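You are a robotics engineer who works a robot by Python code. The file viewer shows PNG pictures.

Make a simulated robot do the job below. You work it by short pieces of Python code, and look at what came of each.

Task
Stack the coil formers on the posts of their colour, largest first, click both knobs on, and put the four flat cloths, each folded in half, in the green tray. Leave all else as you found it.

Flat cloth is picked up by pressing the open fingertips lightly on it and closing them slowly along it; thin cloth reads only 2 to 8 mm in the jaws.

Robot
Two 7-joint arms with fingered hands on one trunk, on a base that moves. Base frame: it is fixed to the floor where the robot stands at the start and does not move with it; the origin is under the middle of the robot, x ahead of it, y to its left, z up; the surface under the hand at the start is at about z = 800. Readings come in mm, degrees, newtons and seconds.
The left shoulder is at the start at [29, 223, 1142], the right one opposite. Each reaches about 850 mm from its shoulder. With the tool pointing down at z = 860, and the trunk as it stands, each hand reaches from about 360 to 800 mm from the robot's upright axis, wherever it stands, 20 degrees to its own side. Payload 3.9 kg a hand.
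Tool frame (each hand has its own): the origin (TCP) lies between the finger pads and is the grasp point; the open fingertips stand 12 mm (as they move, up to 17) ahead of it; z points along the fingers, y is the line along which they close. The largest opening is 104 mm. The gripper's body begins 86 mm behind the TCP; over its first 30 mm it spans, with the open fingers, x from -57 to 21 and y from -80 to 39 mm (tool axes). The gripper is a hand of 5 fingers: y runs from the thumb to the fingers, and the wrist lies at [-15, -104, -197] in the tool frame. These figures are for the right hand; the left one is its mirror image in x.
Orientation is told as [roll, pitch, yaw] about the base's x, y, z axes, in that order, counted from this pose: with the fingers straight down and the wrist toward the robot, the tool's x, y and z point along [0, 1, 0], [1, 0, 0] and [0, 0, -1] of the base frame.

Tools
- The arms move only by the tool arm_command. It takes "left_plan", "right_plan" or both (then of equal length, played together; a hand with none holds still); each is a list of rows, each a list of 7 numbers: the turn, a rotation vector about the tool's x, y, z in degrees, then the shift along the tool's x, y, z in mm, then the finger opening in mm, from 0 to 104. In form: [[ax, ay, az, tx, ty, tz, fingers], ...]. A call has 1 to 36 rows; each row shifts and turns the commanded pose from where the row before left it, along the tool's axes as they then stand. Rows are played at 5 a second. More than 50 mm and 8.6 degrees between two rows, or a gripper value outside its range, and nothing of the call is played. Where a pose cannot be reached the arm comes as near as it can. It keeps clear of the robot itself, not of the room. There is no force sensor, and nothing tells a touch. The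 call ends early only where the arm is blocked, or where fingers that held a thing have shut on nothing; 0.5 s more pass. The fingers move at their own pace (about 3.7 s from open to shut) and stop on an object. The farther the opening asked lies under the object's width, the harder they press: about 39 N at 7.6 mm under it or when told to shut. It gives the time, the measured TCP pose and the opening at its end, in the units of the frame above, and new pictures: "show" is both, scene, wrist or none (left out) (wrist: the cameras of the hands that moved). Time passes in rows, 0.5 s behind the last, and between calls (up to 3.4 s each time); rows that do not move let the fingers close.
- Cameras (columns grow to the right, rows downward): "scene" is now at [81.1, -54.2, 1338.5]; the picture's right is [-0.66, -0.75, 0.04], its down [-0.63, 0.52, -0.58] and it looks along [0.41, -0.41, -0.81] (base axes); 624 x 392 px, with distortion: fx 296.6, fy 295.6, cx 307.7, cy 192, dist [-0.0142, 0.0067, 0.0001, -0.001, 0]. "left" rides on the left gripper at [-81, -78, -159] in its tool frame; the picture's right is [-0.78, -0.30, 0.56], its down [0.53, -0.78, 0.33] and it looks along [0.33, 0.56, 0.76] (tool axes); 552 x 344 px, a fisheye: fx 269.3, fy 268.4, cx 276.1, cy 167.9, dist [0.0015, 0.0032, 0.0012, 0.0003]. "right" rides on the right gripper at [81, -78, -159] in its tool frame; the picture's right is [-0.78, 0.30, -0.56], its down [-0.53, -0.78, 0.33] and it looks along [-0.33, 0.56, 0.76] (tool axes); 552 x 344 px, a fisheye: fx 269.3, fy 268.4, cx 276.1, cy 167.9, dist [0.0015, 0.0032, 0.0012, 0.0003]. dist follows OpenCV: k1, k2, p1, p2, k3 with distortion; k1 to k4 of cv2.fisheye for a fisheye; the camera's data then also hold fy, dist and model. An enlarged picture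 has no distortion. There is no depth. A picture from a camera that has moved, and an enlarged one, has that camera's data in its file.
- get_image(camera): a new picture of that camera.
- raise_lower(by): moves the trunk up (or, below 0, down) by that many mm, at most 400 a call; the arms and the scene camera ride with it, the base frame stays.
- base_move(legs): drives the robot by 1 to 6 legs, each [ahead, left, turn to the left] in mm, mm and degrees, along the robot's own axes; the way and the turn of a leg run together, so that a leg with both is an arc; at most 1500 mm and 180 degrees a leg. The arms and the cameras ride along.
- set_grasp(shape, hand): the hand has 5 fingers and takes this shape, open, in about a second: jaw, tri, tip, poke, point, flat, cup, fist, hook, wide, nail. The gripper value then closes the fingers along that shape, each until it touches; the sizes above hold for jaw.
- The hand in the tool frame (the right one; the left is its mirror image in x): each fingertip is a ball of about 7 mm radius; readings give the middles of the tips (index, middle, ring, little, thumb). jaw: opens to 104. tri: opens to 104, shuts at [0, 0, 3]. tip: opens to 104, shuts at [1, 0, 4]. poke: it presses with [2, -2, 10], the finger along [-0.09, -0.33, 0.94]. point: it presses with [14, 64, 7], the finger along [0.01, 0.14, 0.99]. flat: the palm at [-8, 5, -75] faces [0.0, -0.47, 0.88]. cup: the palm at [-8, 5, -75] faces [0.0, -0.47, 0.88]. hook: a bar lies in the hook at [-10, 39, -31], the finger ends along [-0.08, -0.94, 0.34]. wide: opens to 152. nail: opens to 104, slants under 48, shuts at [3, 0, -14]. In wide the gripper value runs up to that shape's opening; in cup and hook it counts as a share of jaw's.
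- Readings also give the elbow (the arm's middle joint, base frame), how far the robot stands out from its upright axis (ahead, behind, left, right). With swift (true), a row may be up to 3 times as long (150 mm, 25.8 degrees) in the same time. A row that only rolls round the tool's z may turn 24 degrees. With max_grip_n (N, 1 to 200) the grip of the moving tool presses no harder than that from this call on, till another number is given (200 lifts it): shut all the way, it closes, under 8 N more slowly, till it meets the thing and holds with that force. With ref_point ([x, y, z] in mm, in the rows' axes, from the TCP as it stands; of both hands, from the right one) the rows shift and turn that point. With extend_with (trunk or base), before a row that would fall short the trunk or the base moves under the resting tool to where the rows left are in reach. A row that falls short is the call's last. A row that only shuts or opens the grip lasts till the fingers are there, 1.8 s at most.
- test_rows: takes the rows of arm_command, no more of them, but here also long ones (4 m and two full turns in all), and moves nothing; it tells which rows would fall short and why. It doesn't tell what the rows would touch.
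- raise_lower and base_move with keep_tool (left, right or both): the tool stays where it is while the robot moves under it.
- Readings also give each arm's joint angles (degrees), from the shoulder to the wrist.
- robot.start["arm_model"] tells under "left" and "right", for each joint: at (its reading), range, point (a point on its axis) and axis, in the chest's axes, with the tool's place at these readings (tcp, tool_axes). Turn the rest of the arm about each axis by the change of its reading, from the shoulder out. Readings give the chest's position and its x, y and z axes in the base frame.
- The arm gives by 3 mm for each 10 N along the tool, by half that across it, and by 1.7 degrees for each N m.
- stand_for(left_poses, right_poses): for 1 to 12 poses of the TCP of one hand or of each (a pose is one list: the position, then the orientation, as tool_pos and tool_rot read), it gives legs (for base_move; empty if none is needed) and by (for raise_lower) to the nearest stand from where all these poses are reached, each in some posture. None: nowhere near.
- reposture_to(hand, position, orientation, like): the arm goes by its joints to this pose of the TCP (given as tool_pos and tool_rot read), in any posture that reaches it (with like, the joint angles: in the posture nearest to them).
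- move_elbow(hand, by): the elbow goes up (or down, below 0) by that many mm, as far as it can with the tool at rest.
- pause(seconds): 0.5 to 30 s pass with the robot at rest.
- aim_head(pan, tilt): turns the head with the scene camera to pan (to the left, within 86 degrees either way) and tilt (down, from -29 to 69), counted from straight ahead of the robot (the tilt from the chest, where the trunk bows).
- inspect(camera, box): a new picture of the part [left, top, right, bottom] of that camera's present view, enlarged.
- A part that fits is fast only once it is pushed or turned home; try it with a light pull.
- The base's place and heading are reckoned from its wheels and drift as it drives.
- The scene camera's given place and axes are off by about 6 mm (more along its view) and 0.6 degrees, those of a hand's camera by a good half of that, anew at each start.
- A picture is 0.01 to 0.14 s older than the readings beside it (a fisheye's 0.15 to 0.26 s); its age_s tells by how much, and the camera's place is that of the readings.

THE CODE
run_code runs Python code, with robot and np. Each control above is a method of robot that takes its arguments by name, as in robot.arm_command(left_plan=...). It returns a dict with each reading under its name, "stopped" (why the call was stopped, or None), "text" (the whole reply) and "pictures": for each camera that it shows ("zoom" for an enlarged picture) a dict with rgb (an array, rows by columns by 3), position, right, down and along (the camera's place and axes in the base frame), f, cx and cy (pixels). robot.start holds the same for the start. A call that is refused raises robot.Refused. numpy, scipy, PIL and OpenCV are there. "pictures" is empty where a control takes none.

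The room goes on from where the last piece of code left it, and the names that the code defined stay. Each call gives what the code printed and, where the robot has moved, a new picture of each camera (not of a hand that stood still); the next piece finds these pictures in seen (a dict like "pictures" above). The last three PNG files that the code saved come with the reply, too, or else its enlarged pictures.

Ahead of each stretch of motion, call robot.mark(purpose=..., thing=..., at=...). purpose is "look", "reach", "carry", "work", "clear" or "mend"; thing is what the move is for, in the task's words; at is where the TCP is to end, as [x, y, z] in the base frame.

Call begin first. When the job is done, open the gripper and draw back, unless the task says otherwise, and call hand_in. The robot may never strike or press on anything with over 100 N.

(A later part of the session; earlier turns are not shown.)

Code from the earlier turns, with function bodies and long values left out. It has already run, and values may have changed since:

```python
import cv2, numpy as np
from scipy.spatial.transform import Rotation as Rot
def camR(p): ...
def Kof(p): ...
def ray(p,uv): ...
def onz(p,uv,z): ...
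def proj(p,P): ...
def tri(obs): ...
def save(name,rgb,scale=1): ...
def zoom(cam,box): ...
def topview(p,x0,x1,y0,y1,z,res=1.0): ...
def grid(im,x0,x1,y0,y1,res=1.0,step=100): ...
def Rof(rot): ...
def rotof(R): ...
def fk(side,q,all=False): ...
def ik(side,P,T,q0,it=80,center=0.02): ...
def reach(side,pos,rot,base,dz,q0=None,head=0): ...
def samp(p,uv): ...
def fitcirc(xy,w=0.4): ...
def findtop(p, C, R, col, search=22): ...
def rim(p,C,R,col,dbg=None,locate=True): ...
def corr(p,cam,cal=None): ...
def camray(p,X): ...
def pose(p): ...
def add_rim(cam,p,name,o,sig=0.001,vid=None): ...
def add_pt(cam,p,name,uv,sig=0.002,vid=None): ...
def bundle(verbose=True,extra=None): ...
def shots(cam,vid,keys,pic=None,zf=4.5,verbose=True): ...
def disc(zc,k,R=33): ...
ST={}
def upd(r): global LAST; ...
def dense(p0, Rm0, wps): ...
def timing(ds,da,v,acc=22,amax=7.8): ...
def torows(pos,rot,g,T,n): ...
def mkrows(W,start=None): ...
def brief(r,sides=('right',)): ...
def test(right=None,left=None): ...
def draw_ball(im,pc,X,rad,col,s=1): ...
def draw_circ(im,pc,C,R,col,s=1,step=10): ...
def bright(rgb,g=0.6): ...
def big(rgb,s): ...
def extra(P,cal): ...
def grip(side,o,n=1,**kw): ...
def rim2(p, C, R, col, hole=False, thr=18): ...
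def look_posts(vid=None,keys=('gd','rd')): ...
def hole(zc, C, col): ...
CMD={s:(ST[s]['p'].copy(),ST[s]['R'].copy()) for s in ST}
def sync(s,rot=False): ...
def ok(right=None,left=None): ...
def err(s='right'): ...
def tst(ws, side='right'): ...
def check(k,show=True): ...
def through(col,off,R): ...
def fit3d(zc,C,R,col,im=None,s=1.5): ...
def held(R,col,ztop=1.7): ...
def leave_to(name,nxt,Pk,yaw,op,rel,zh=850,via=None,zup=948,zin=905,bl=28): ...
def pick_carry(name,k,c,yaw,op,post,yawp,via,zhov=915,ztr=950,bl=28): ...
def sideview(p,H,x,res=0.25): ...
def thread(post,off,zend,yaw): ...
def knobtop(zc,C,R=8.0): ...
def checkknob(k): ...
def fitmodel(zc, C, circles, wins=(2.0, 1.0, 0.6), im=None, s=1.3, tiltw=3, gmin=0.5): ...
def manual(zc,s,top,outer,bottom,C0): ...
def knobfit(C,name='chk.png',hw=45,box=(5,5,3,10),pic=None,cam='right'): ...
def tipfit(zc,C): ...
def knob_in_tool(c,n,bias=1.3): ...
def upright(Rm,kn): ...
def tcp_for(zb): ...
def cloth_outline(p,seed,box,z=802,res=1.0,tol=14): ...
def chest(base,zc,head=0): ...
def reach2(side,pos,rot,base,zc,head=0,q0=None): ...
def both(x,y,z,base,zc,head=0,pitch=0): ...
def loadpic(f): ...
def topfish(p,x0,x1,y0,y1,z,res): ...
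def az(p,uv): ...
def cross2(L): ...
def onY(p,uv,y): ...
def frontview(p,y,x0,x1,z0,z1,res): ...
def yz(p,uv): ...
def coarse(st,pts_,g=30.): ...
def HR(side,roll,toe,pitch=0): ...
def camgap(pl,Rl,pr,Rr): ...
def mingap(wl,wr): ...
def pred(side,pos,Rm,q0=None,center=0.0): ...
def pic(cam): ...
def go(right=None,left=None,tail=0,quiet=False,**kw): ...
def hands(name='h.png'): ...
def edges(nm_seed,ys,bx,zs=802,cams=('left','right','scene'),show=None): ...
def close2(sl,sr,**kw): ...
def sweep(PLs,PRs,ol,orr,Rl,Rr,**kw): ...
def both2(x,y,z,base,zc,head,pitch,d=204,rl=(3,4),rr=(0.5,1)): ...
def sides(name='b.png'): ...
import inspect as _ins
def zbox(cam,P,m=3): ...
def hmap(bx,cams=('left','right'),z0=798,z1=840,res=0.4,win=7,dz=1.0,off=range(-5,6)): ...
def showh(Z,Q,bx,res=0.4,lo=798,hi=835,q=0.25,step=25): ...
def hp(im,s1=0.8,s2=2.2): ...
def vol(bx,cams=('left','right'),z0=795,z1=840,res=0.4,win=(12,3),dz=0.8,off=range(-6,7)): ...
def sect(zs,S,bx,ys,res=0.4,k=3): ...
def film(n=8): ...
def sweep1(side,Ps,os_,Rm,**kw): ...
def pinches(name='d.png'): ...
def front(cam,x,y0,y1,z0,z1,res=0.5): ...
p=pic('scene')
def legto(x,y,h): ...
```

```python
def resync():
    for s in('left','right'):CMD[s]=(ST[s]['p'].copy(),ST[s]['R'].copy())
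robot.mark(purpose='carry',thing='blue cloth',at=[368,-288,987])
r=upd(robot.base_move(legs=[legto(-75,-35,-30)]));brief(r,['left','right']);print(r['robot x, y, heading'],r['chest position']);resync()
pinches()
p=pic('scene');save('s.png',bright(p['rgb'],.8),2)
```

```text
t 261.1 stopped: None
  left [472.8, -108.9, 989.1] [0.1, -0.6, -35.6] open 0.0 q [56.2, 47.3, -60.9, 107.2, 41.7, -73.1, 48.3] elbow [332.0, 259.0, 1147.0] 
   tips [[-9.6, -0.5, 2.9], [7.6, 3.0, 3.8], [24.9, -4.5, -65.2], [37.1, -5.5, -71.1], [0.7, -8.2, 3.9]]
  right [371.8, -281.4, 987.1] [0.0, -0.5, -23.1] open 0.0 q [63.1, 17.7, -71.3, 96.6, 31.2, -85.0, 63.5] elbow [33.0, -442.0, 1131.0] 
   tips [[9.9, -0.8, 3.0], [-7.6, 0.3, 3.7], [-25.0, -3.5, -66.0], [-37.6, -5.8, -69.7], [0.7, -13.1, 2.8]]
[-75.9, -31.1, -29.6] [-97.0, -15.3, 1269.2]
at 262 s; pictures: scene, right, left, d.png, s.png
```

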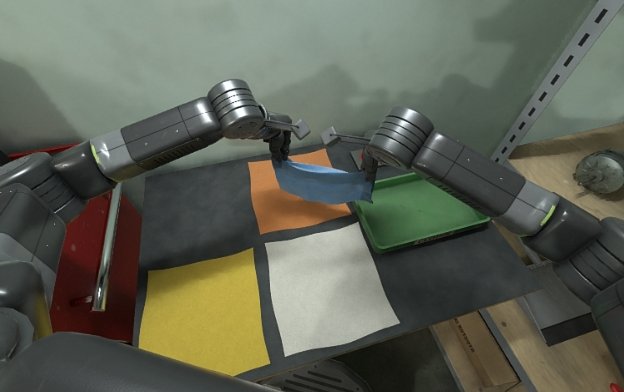

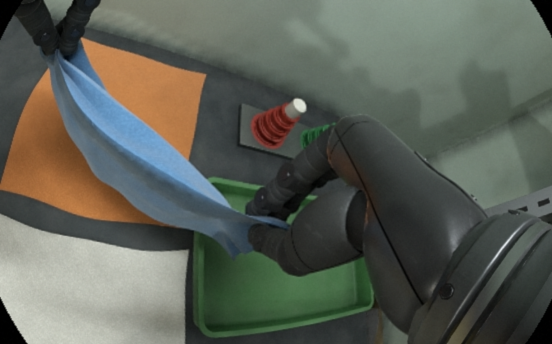

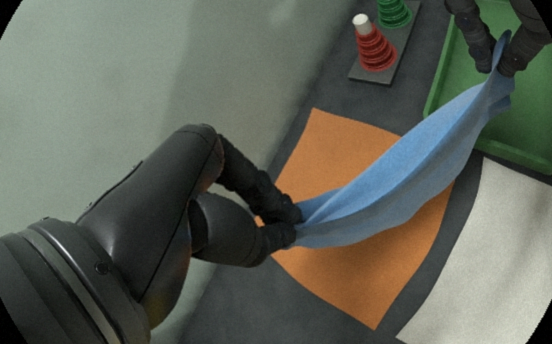

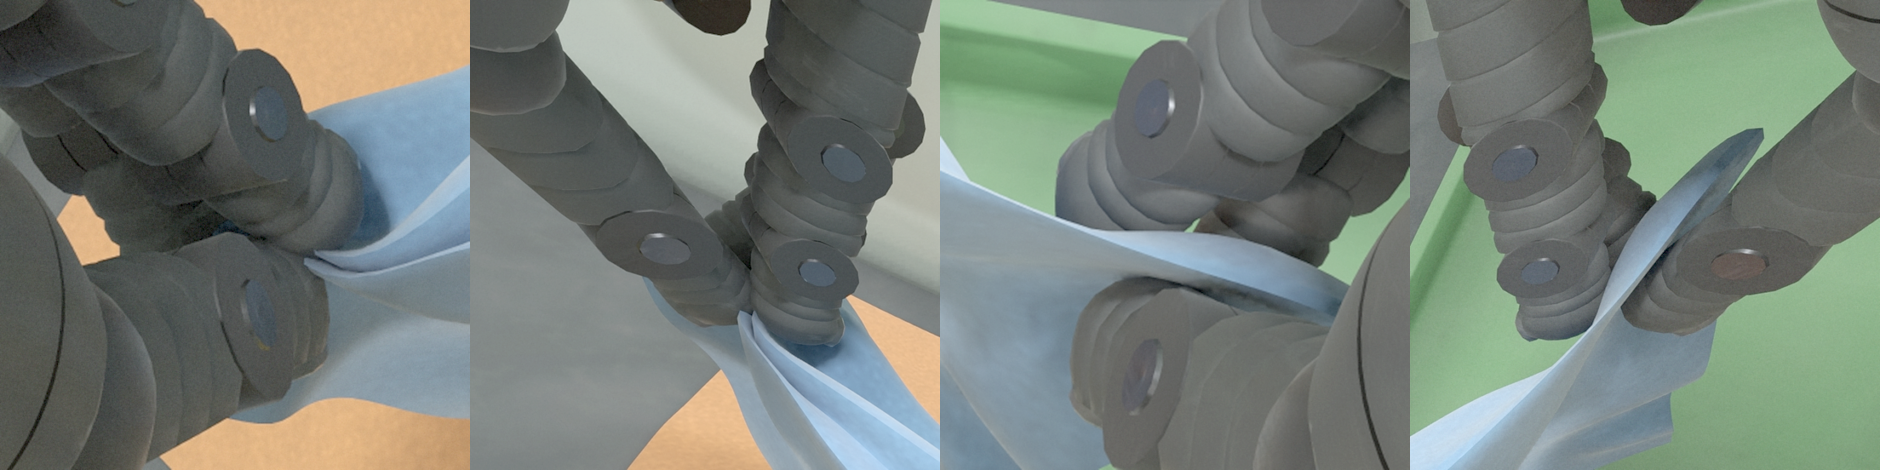

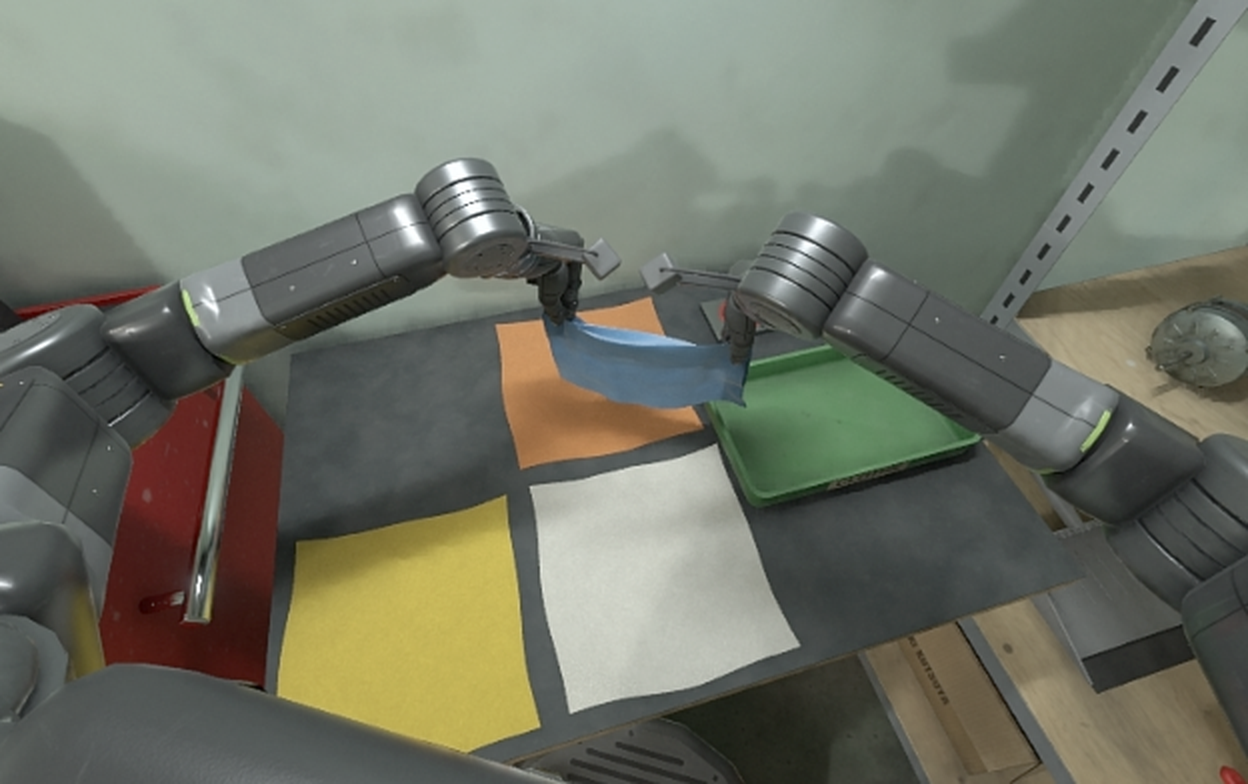

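```python
bx=(225,475,-625,-255)
ims=[grid(bright(topview(zbox(c,[[x,y,843] for x in bx[:2] for y in bx[2:]]),*bx,843,0.5),.75),*bx,0.5,25) for c in('scene','right')]
save('c.png',np.hstack(ims))
TL,TRr=6.0,6.5
def pair(c,yaw=0,pitch=0,d=199,dz=0,dx=0):
    Rz=Rot.from_euler('z',yaw,degrees=True).as_matrix();c=np.array(c,float)
    return (c+Rz@np.array([dx/2,d/2,dz/2]),Rz@HR('left',0,TL,pitch)),(c-Rz@np.array([dx/2,d/2,dz/2]),Rz@HR('right',0,TRr,pitch))
def pairw(L):
    wl=[];wr=[]
    for c,kw,g,v,b in L:
        (pl,Rl),(pr,Rr)=pair(c,**kw);gl,gr=(g,g) if np.isscalar(g) else g
        wl.append((pl,Rl,gl,v,b));wr.append((pr,Rr,gr,v,b))
    return dict(left=wl,right=wr)
def spacing(W):
    R_=mkrows(W,CMD);out=[];P={s:CMD[s] for s in W}
    for i in range(len(R_['left_plan'])):
        for s in W:
            p,Rm=P[s];row=R_[s+'_plan'][i];P[s]=(p+Rm@np.array(row[3:6]),Rm@Rot.from_rotvec(np.radians(row[:3])).as_matrix())
        out.append((round(np.linalg.norm(P['left'][0]-P['right'][0])),round(camgap(*P['left'],*P['right']))))
    return out
W=pairw([((420,-270,995),dict(yaw=-20,pitch=-2,dz=2),0,28,1),((416,-360,998),dict(yaw=-9,pitch=-4,dz=2),0,28,1),((414,-439,990),dict(yaw=0,pitch=-5,dz=2),0,22,1),((414,-440,955),dict(yaw=0,pitch=-5,dz=2),0,12,0)])
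print(ok(**W),spacing(W))
for s in W:
    q=ST[s]['q']
    for w in W[s]:
        q,e,P_=pred(s,w[0],w[1],q);print(s,q.round(),P_[3].round(),P_[5].round())
```

```text
True [(199, 50), (199, 49), (199, 49), (199, 49), (198, 48), (198, 48), (199, 49), (199, 49), (198, 49), (199, 49), (199, 49), (199, 49), (199, 49), (199, 49)]
left [ 59.  33. -64. 103.  31. -85.  62.] [ 345.  182. 1130.] [ 360. -115. 1190.]
left [ 63.  15. -67.  90.  22. -94.  74.] [ 333.   78. 1127.] [ 321. -218. 1189.]
left [ 65.  -2. -69.  69.  17. -96.  81.] [ 294.  -13. 1139.] [ 295. -314. 1179.]
left [ 63.  -2. -71.  66.  15. -92.  83.] [ 287.  -12. 1125.] [ 295. -315. 1144.]
right [ 65.  27. -69.  91.  41. -70.  45.] [   2. -478. 1149.] [ 274. -351. 1188.]
right [ 67.  32. -67.  76.  59. -55.  15.] [ -19. -499. 1167.] [ 282. -467. 1187.]
right [ 70.  29. -63.  52.  81. -52. -22.] [   2. -490. 1177.] [ 295. -565. 1177.]
right [ 67.  27. -63.  48.  81. -48. -26.] [   5. -482. 1162.] [ 295. -566. 1142.]
at 262 s; pictures: scene, c.png
```

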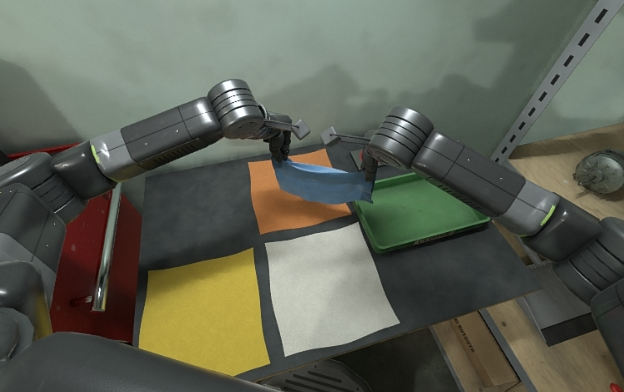

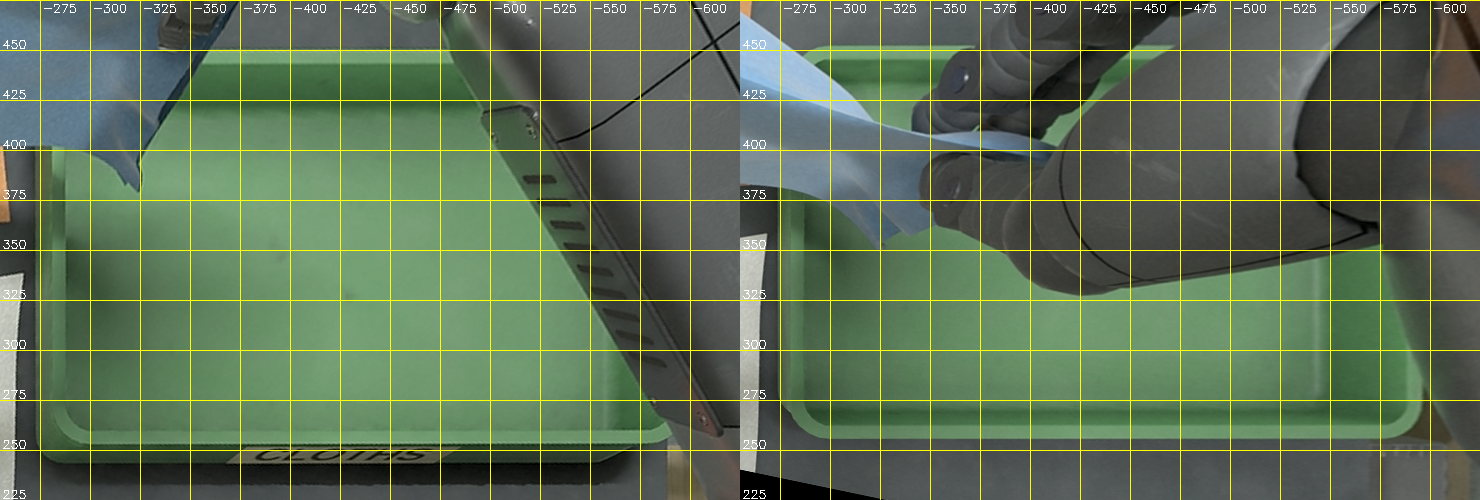

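```python
TL,TRr=7.0,7.0
W=pairw([((420,-270,995),dict(yaw=-20,pitch=-2,dz=2),0,26,1),((417,-360,998),dict(yaw=-9,pitch=-4,dz=2),0,26,1),((416,-435,990),dict(yaw=0,pitch=-5,dz=2),0,20,1),((416,-436,950),dict(yaw=0,pitch=-5,dz=2),0,12,0)])
robot.mark(purpose='carry',thing='blue cloth',at=[416,-535,950])
if ok(**W): go(**W)
pinches()
p=pic('scene');save('s.png',bright(p['rgb'],.8),2)
```

```text
right err [-0.9 -0.5  0.2] left err [-0.5 -0.2  0.1] rows 15 t 265.9 stopped: None
  right [415.1, -536.0, 949.2] [-0.7, -4.9, 6.9] open 0.0 q [65.7, 26.3, -60.3, 49.3, 77.7, -49.4, -25.2] elbow [3.0, -480.0, 1155.0] 
   tips [[9.9, -0.8, 3.0], [-10.8, -3.9, 2.5], [-25.0, -3.5, -66.0], [-37.6, -5.8, -69.7], [0.7, -12.0, 2.4]]
  left [415.5, -336.7, 951.1] [0.9, -5.1, -7.4] open 0.0 q [62.1, -0.4, -71.2, 68.4, 15.0, -91.1, 81.9] elbow [288.0, -4.0, 1122.0] 
   tips [[-9.6, -0.5, 2.9], [7.6, 3.0, 3.8], [24.9, -4.5, -65.2], [37.1, -5.5, -71.1], [0.9, -10.3, 4.3]]
  !! ["left joints allow a turn about the tool's z of: [130.0, -40.0]", "right joints allow a turn about the tool's z of: [110.0, -20.0]"]
at 266 s; pictures: scene, right, left, d.png, s.png
```

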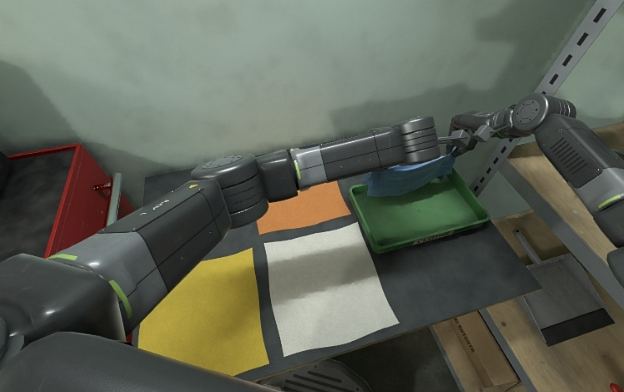

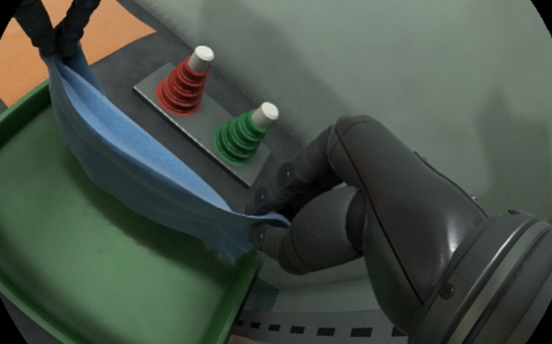

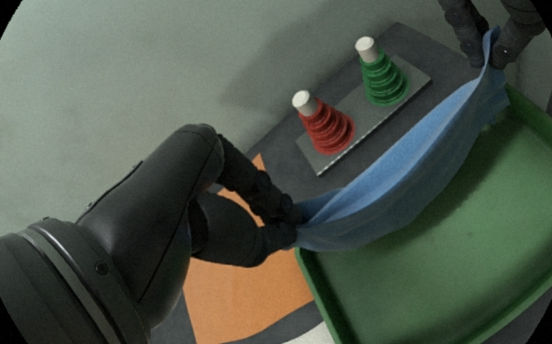

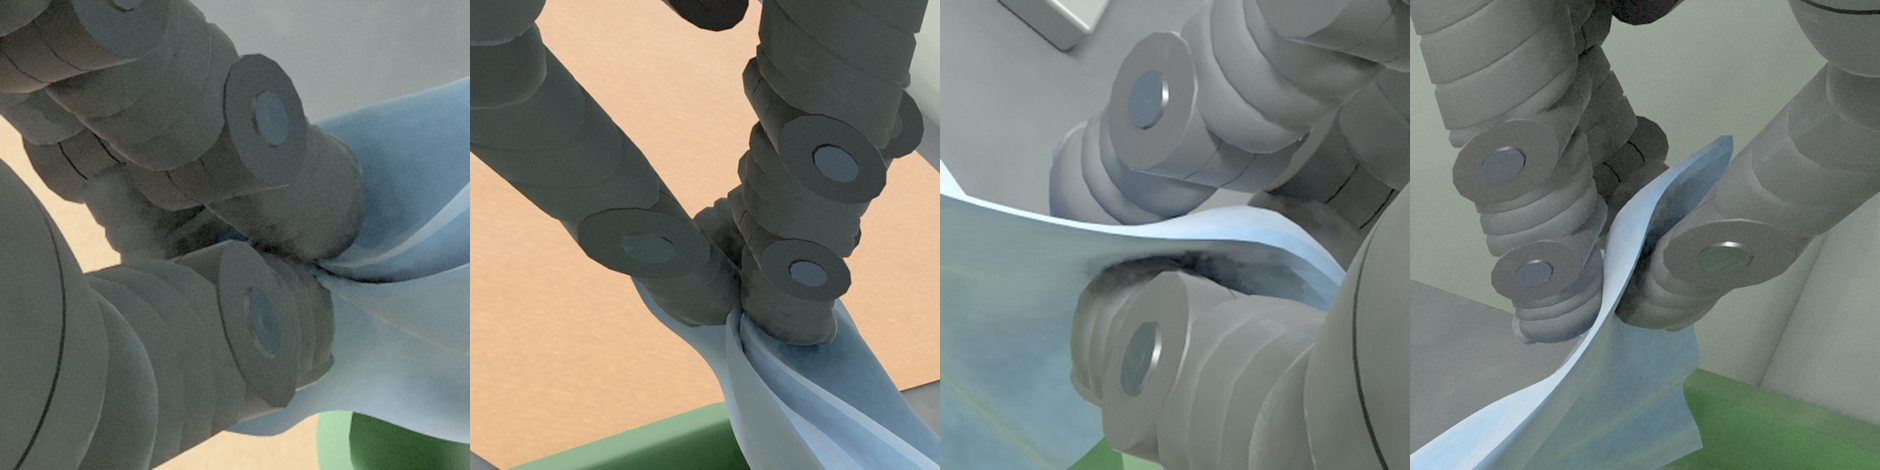

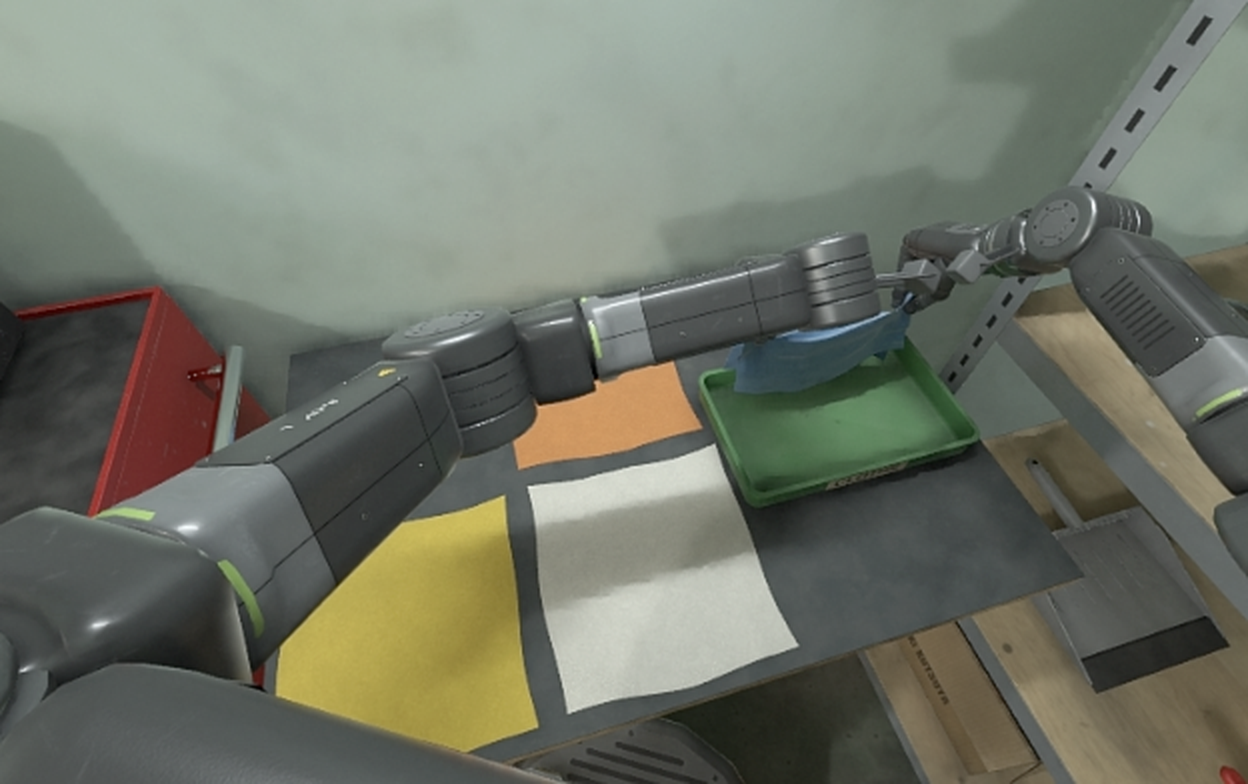

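```python
a=zoom('scene',[340,140,480,240]);b=zoom('right',[20,30,180,200]);c=zoom('left',[280,160,420,290])
ims=[bright(x['rgb'],.65) for x in(a,b,c)]
ims=[cv2.resize(i,(int(i.shape[1]*520/i.shape[0]),520),interpolation=cv2.INTER_CUBIC) for i in ims]
save('c.png',np.hstack(ims))
```

```text
at 266 s; pictures: c.png
```

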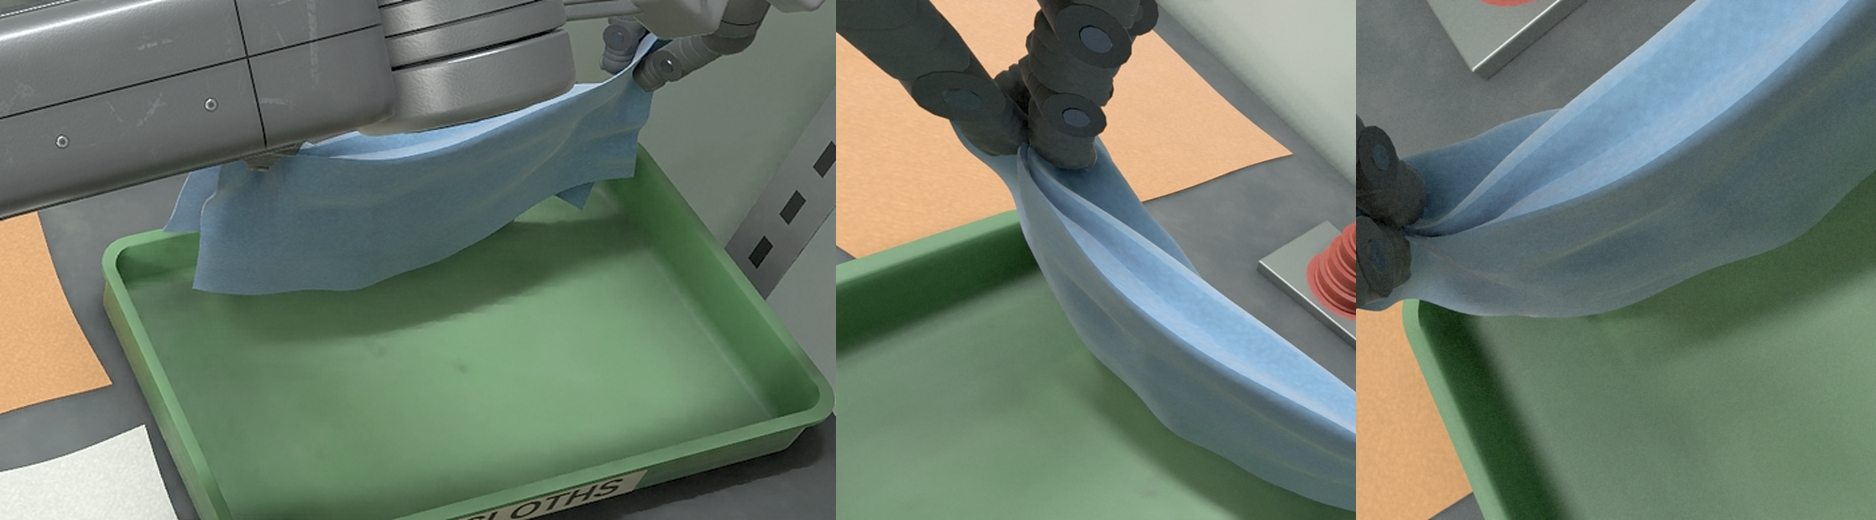

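```python
W=pairw([((416,-436,938),dict(yaw=0,pitch=-5,dz=2),0,10,1),((372,-437,884),dict(yaw=0,pitch=-2,dz=1),0,14,1),((322,-437,840),dict(yaw=0,pitch=2),0,14,1),((308,-437,832),dict(yaw=0,pitch=3),0,10,0)])
print(spacing(W))
for s in W:
    q=ST[s]['q']
    for w in W[s]:
        q,e,P_=pred(s,w[0],w[1],q);print(s,q.round(),P_[3].round(),P_[5].round())
robot.mark(purpose='carry',thing='blue cloth',at=[308,-536,832])
if ok(**W): go(**W)
def trayview(z=808,name='a.png',cams=('scene','left','right')):
    bx=(235,470,-610,-270)
    ims=[grid(bright(topview(zbox(c,[[x,y,z] for x in bx[:2] for y in bx[2:]]),*bx,z,0.55),.7),*bx,0.55,25) for c in cams]
    save(name,np.hstack(ims))
trayview();pinches()
```

```text
[(199, 52), (199, 52), (199, 52), (199, 52), (199, 52), (199, 52), (199, 51), (199, 51), (199, 51), (199, 51), (199, 51), (199, 51), (199, 51)]
left [ 61.  -1. -72.  67.  14. -90.  83.] [ 287.   -6. 1117.] [ 297. -309. 1127.]
left [ 56.  -3. -74.  66.  13. -88.  87.] [ 266.   -7. 1089.] [ 263. -310. 1078.]
left [ 50.  -5. -76.  66.  12. -87.  91.] [ 244.   -8. 1066.] [ 227. -310. 1041.]
left [ 49.  -5. -76.  66.  12. -88.  91.] [ 238.   -9. 1061.] [ 217. -310. 1034.]
right [ 65.  25. -60.  47.  79. -48. -28.] [   8. -477. 1149.] [ 297. -563. 1125.]
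right [ 59.  30. -61.  53.  78. -46. -26.] [ -25. -486. 1125.] [ 263. -564. 1077.]
right [ 53.  35. -63.  59.  77. -46. -24.] [ -59. -494. 1110.] [ 227. -564. 1041.]
right [ 52.  36. -63.  61.  76. -46. -23.] [ -70. -497. 1108.] [ 217. -564. 1034.]
right err [-0.6 -0.6  0.3] left err [-1.1  0.   0.3] rows 13 t 269.4 stopped: None
  right [307.4, -537.1, 832.3] [0.3, 3.0, 6.9] open 0.0 q [52.7, 36.7, -64.1, 61.0, 76.3, -45.3, -22.3] elbow [-71.0, -498.0, 1111.0] 
   tips [[9.9, -0.8, 3.0], [-10.8, -3.9, 2.5], [-25.0, -3.5, -66.0], [-37.6, -5.8, -69.7], [0.7, -12.0, 2.4]]
  left [306.9, -337.5, 832.3] [-0.1, 3.0, -7.0] open 0.0 q [55.6, -4.1, -85.8, 66.6, 21.6, -85.9, 97.9] elbow [257.0, -12.0, 1087.0] 
   tips [[-9.2, 0.2, 3.3], [7.6, 3.0, 3.8], [24.9, -4.5, -65.2], [37.1, -5.5, -71.1], [0.9, -10.3, 4.3]]
  !! ["left joints allow a turn about the tool's z of: [80.0, -30.0]", "right joints allow a turn about the tool's z of: [130.0, -40.0]"]
at 269 s; pictures: scene, right, left, a.png, d.png
```

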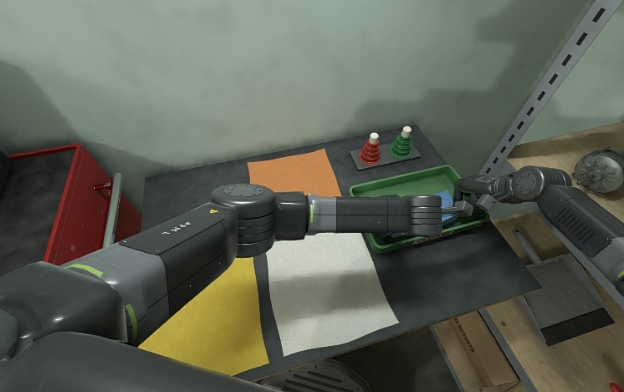

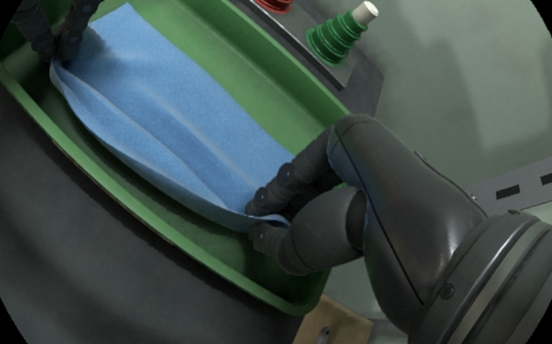

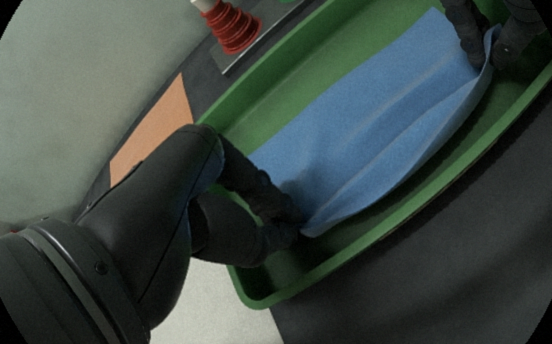

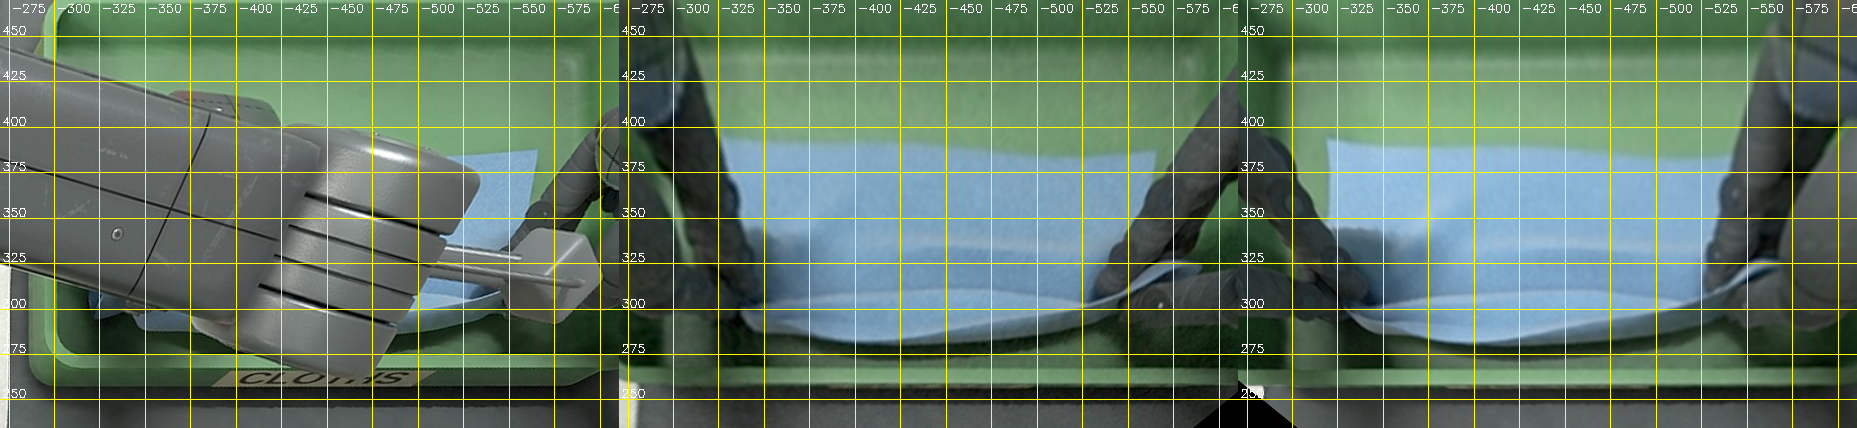

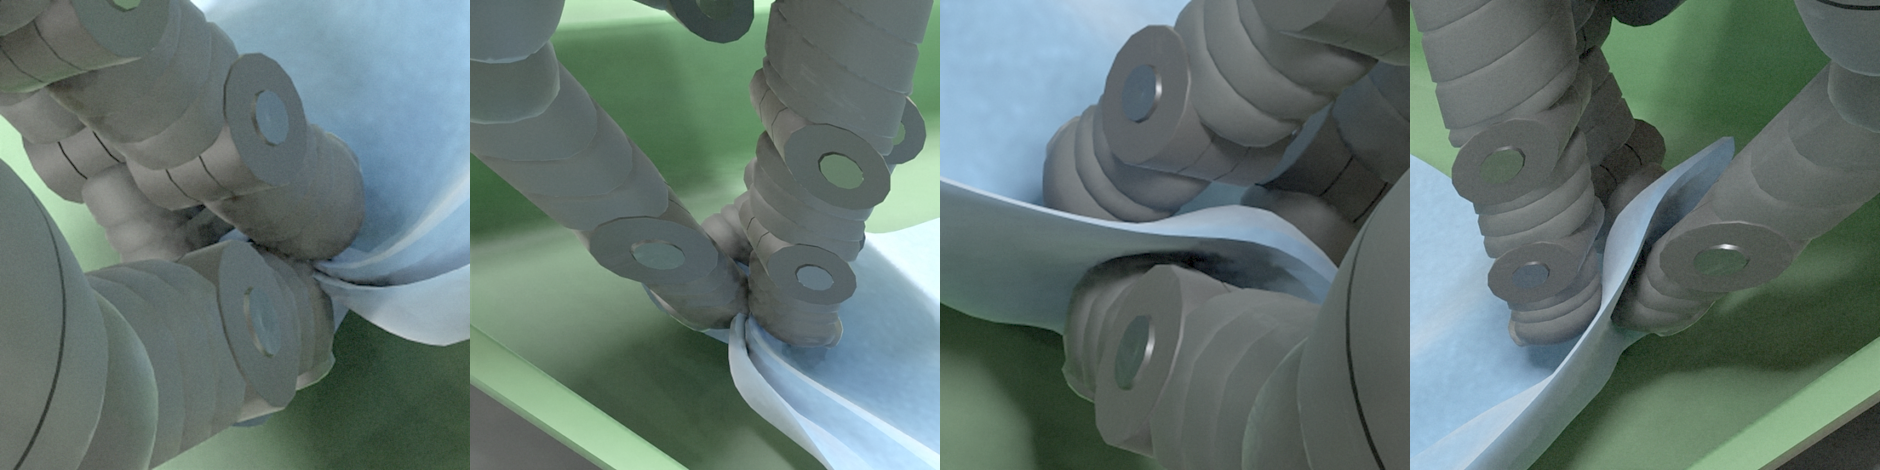

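```python
bx=(265,405,-530,-345)
zs,S,o=vol(bx,z0=797,z1=848,win=(12,3));print(o)
ims=sect(zs,S,bx,[-362,-390,-420,-450,-480,-510],k=3)
save('c.png',np.vstack([np.hstack(ims[i:i+2]) for i in(0,2,4)]))
a=zoom('right',[20,0,200,170]);c=zoom('left',[370,0,530,160]);b=zoom('scene',[425,175,485,235])
ims=[bright(x['rgb'],.65) for x in(a,c,b)]
ims=[cv2.resize(i,(int(i.shape[1]*600/i.shape[0]),600),interpolation=cv2.INTER_CUBIC) for i in ims]
save('d.png',np.hstack(ims))
```

```text
-1
at 269 s; pictures: c.png
```

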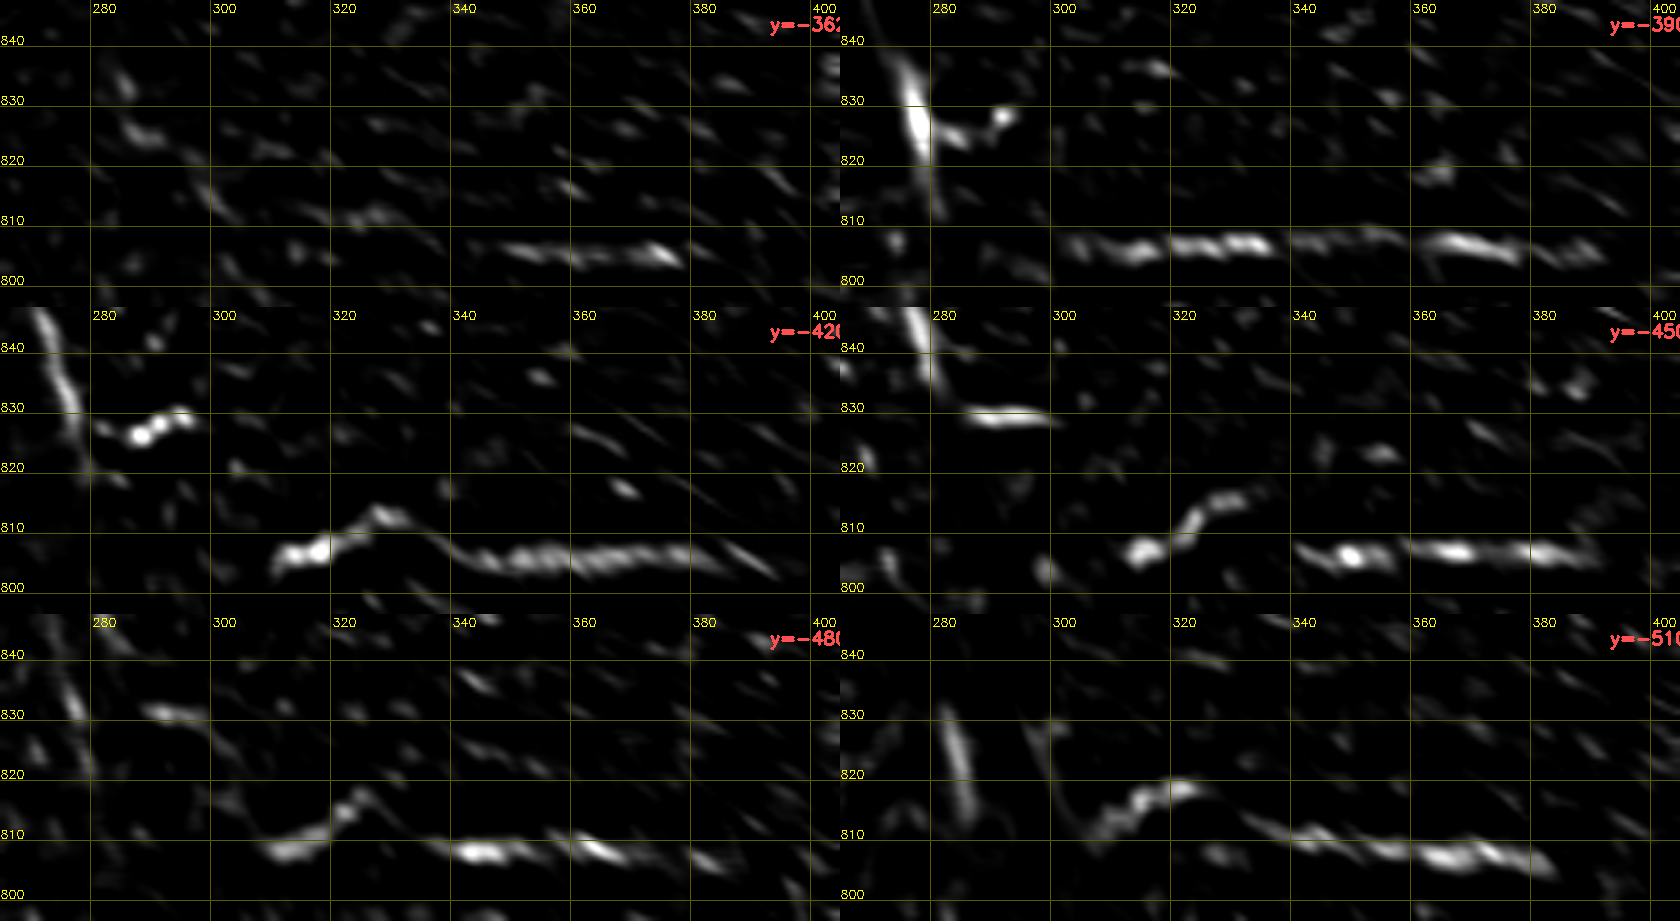

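View /workdir/runs/start0/d.png

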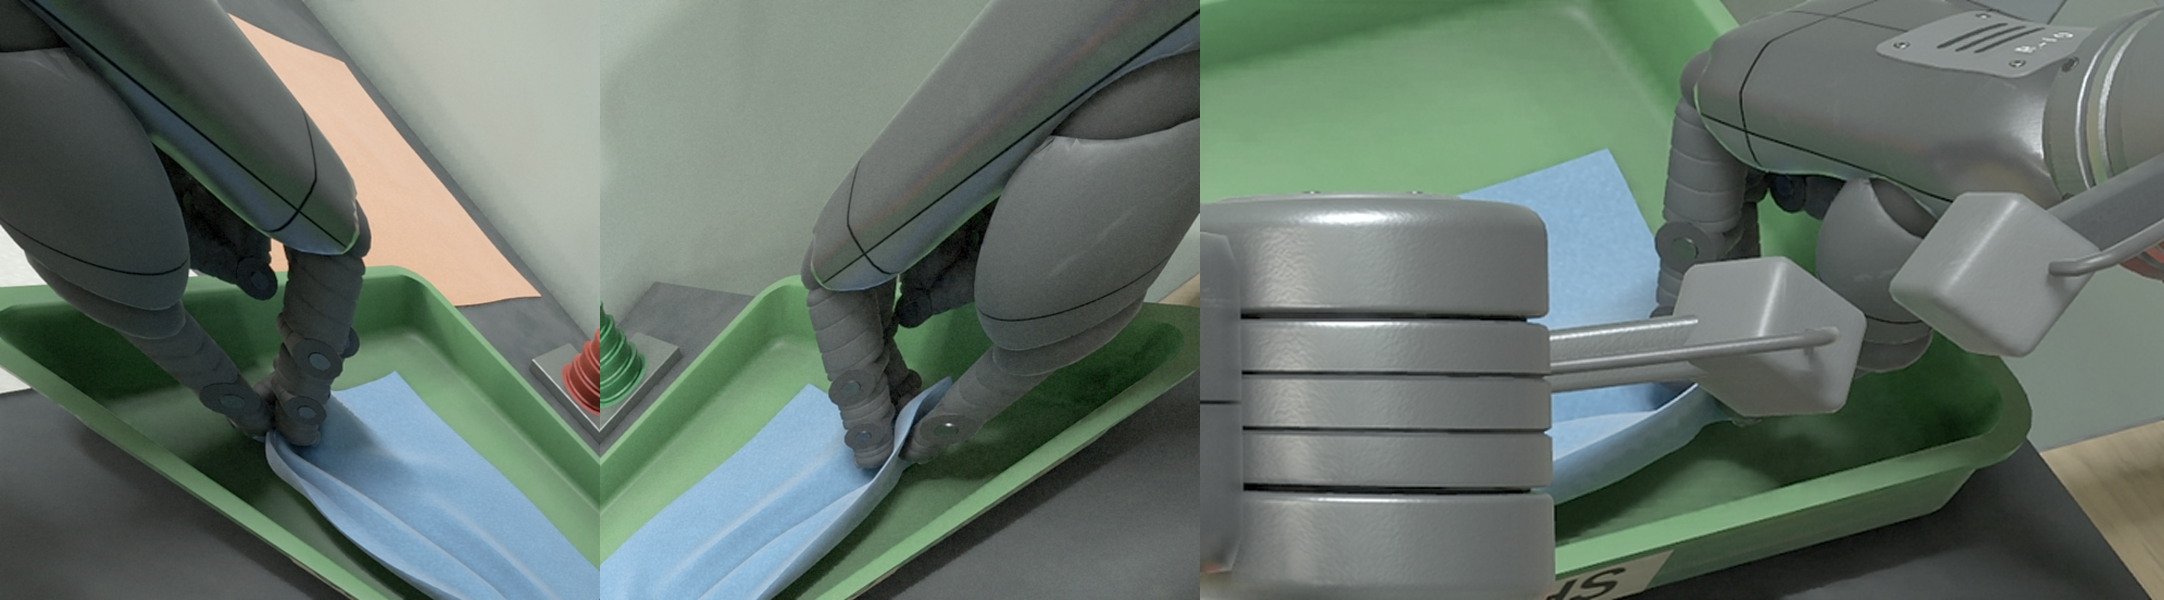

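```python
def fine(bx,z0=799,z1=818,win=(16,8),res=0.4,q=0.2,lo=801,hi=813,cams=('left','right'),dz=0.4):
    zs,S,o=vol(bx,cams,z0=z0,z1=z1,win=win,dz=dz,off=range(-3,5),res=res);k=S.argmax(0);Z=zs[k];Q=S.max(0)
    return Z,Q,showh(Z,Q,bx,res,lo,hi,q)
bx=(295,440,-560,-320)
Z,Q,im=fine(bx)
bar=cv2.applyColorMap(np.tile(np.linspace(255,0,im.shape[0]).astype(np.uint8)[:,None],(1,25)),cv2.COLORMAP_TURBO)[...,::-1]
save('c.png',np.hstack([im,bar]),2.2)
for y in(-360,-390,-420,-450,-480,-510):
    j=int((bx[3]-y)/0.4);print(y,[(x,round(float(Z[int((bx[1]-x)/0.4),j]),1)) for x in(312,345,355,365,372,379,385,400,415,428)])
```

```text
-360 [(312, 807.4), (345, 806.2), (355, 805.0), (365, 804.6), (372, 804.6), (379, 804.6), (385, 804.6), (400, 803.4), (415, 805.8), (428, 801.8)]
-390 [(312, 805.8), (345, 807.4), (355, 808.2), (365, 806.6), (372, 806.2), (379, 805.4), (385, 804.6), (400, 803.0), (415, 809.0), (428, 810.6)]
-420 [(312, 806.2), (345, 805.8), (355, 805.4), (365, 806.2), (372, 805.8), (379, 806.2), (385, 805.8), (400, 817.8), (415, 799.4), (428, 815.0)]
-450 [(312, 806.6), (345, 806.2), (355, 806.2), (365, 806.6), (372, 807.0), (379, 807.0), (385, 806.6), (400, 802.6), (415, 799.8), (428, 810.2)]
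-480 [(312, 807.8), (345, 807.8), (355, 807.8), (365, 807.8), (372, 807.0), (379, 807.0), (385, 806.2), (400, 807.0), (415, 807.4), (428, 814.6)]
-510 [(312, 812.6), (345, 809.4), (355, 808.6), (365, 807.8), (372, 807.0), (379, 807.0), (385, 806.6), (400, 801.0), (415, 808.2), (428, 804.2)]
at 269 s; pictures: c.png
```

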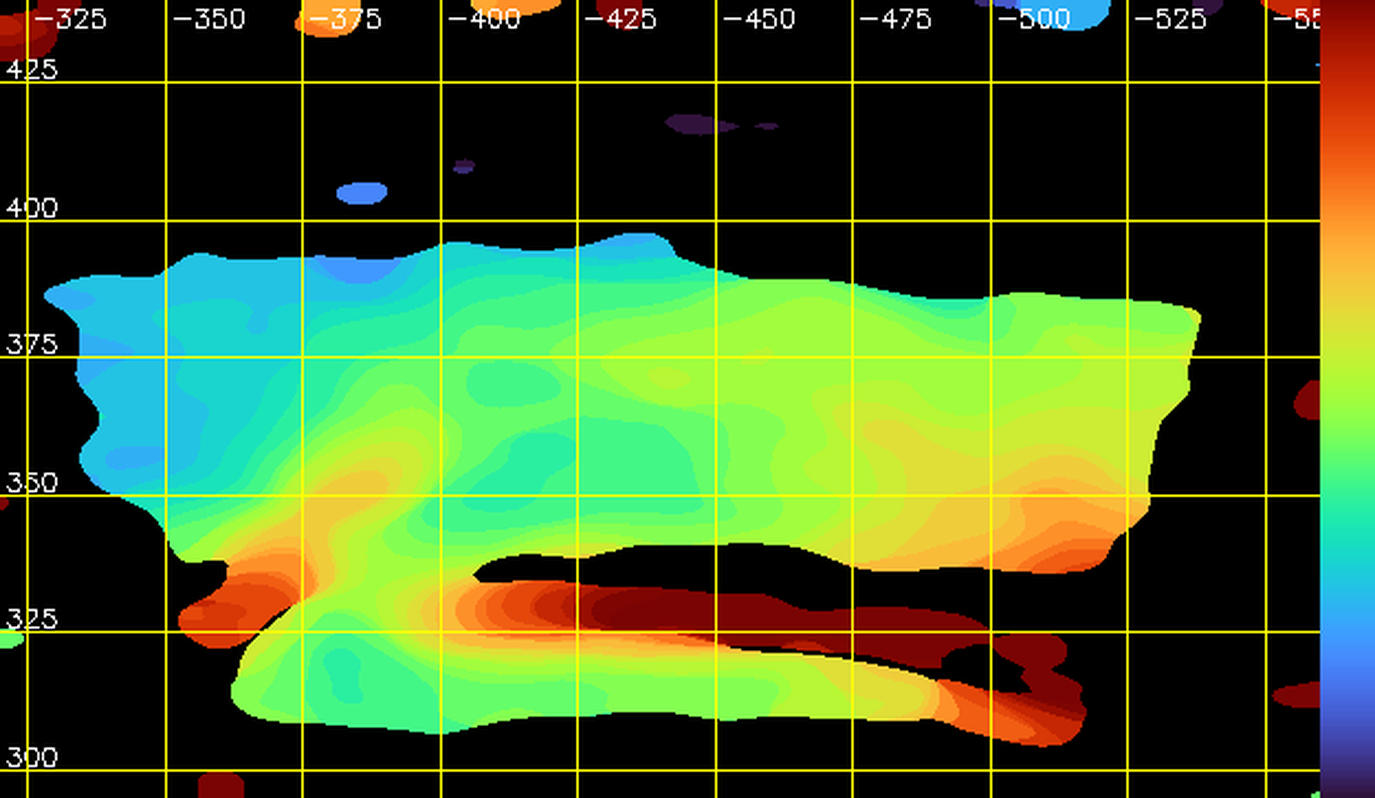

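```python
def look(specs,name='c.png',h=460,g=.6,percol=4):
    ims=[]
    for cam,P,r_ in specs:
        P=np.array(P,float);z=zbox(cam,[P+np.array([a,b,0])*r_ for a in(-1,1) for b in(-1,1)],0)
        im=bright(z['rgb'],g);ims.append(cv2.resize(im,(h,h),interpolation=cv2.INTER_CUBIC))
    while len(ims)%percol:ims.append(np.zeros_like(ims[0]))
    save(name,np.vstack([np.hstack(ims[i:i+percol]) for i in range(0,len(ims),percol)]))
look([('right',(365,-325,806),35),('left',(365,-330,806),35),('scene',(305,-322,810),30),('left',(295,-340,812),35),('left',(365,-560,806),35),('scene',(360,-560,806),35),('right',(300,-540,815),35),('scene',(290,-520,812),35)])
```

```text
at 269 s; pictures: c.png
```

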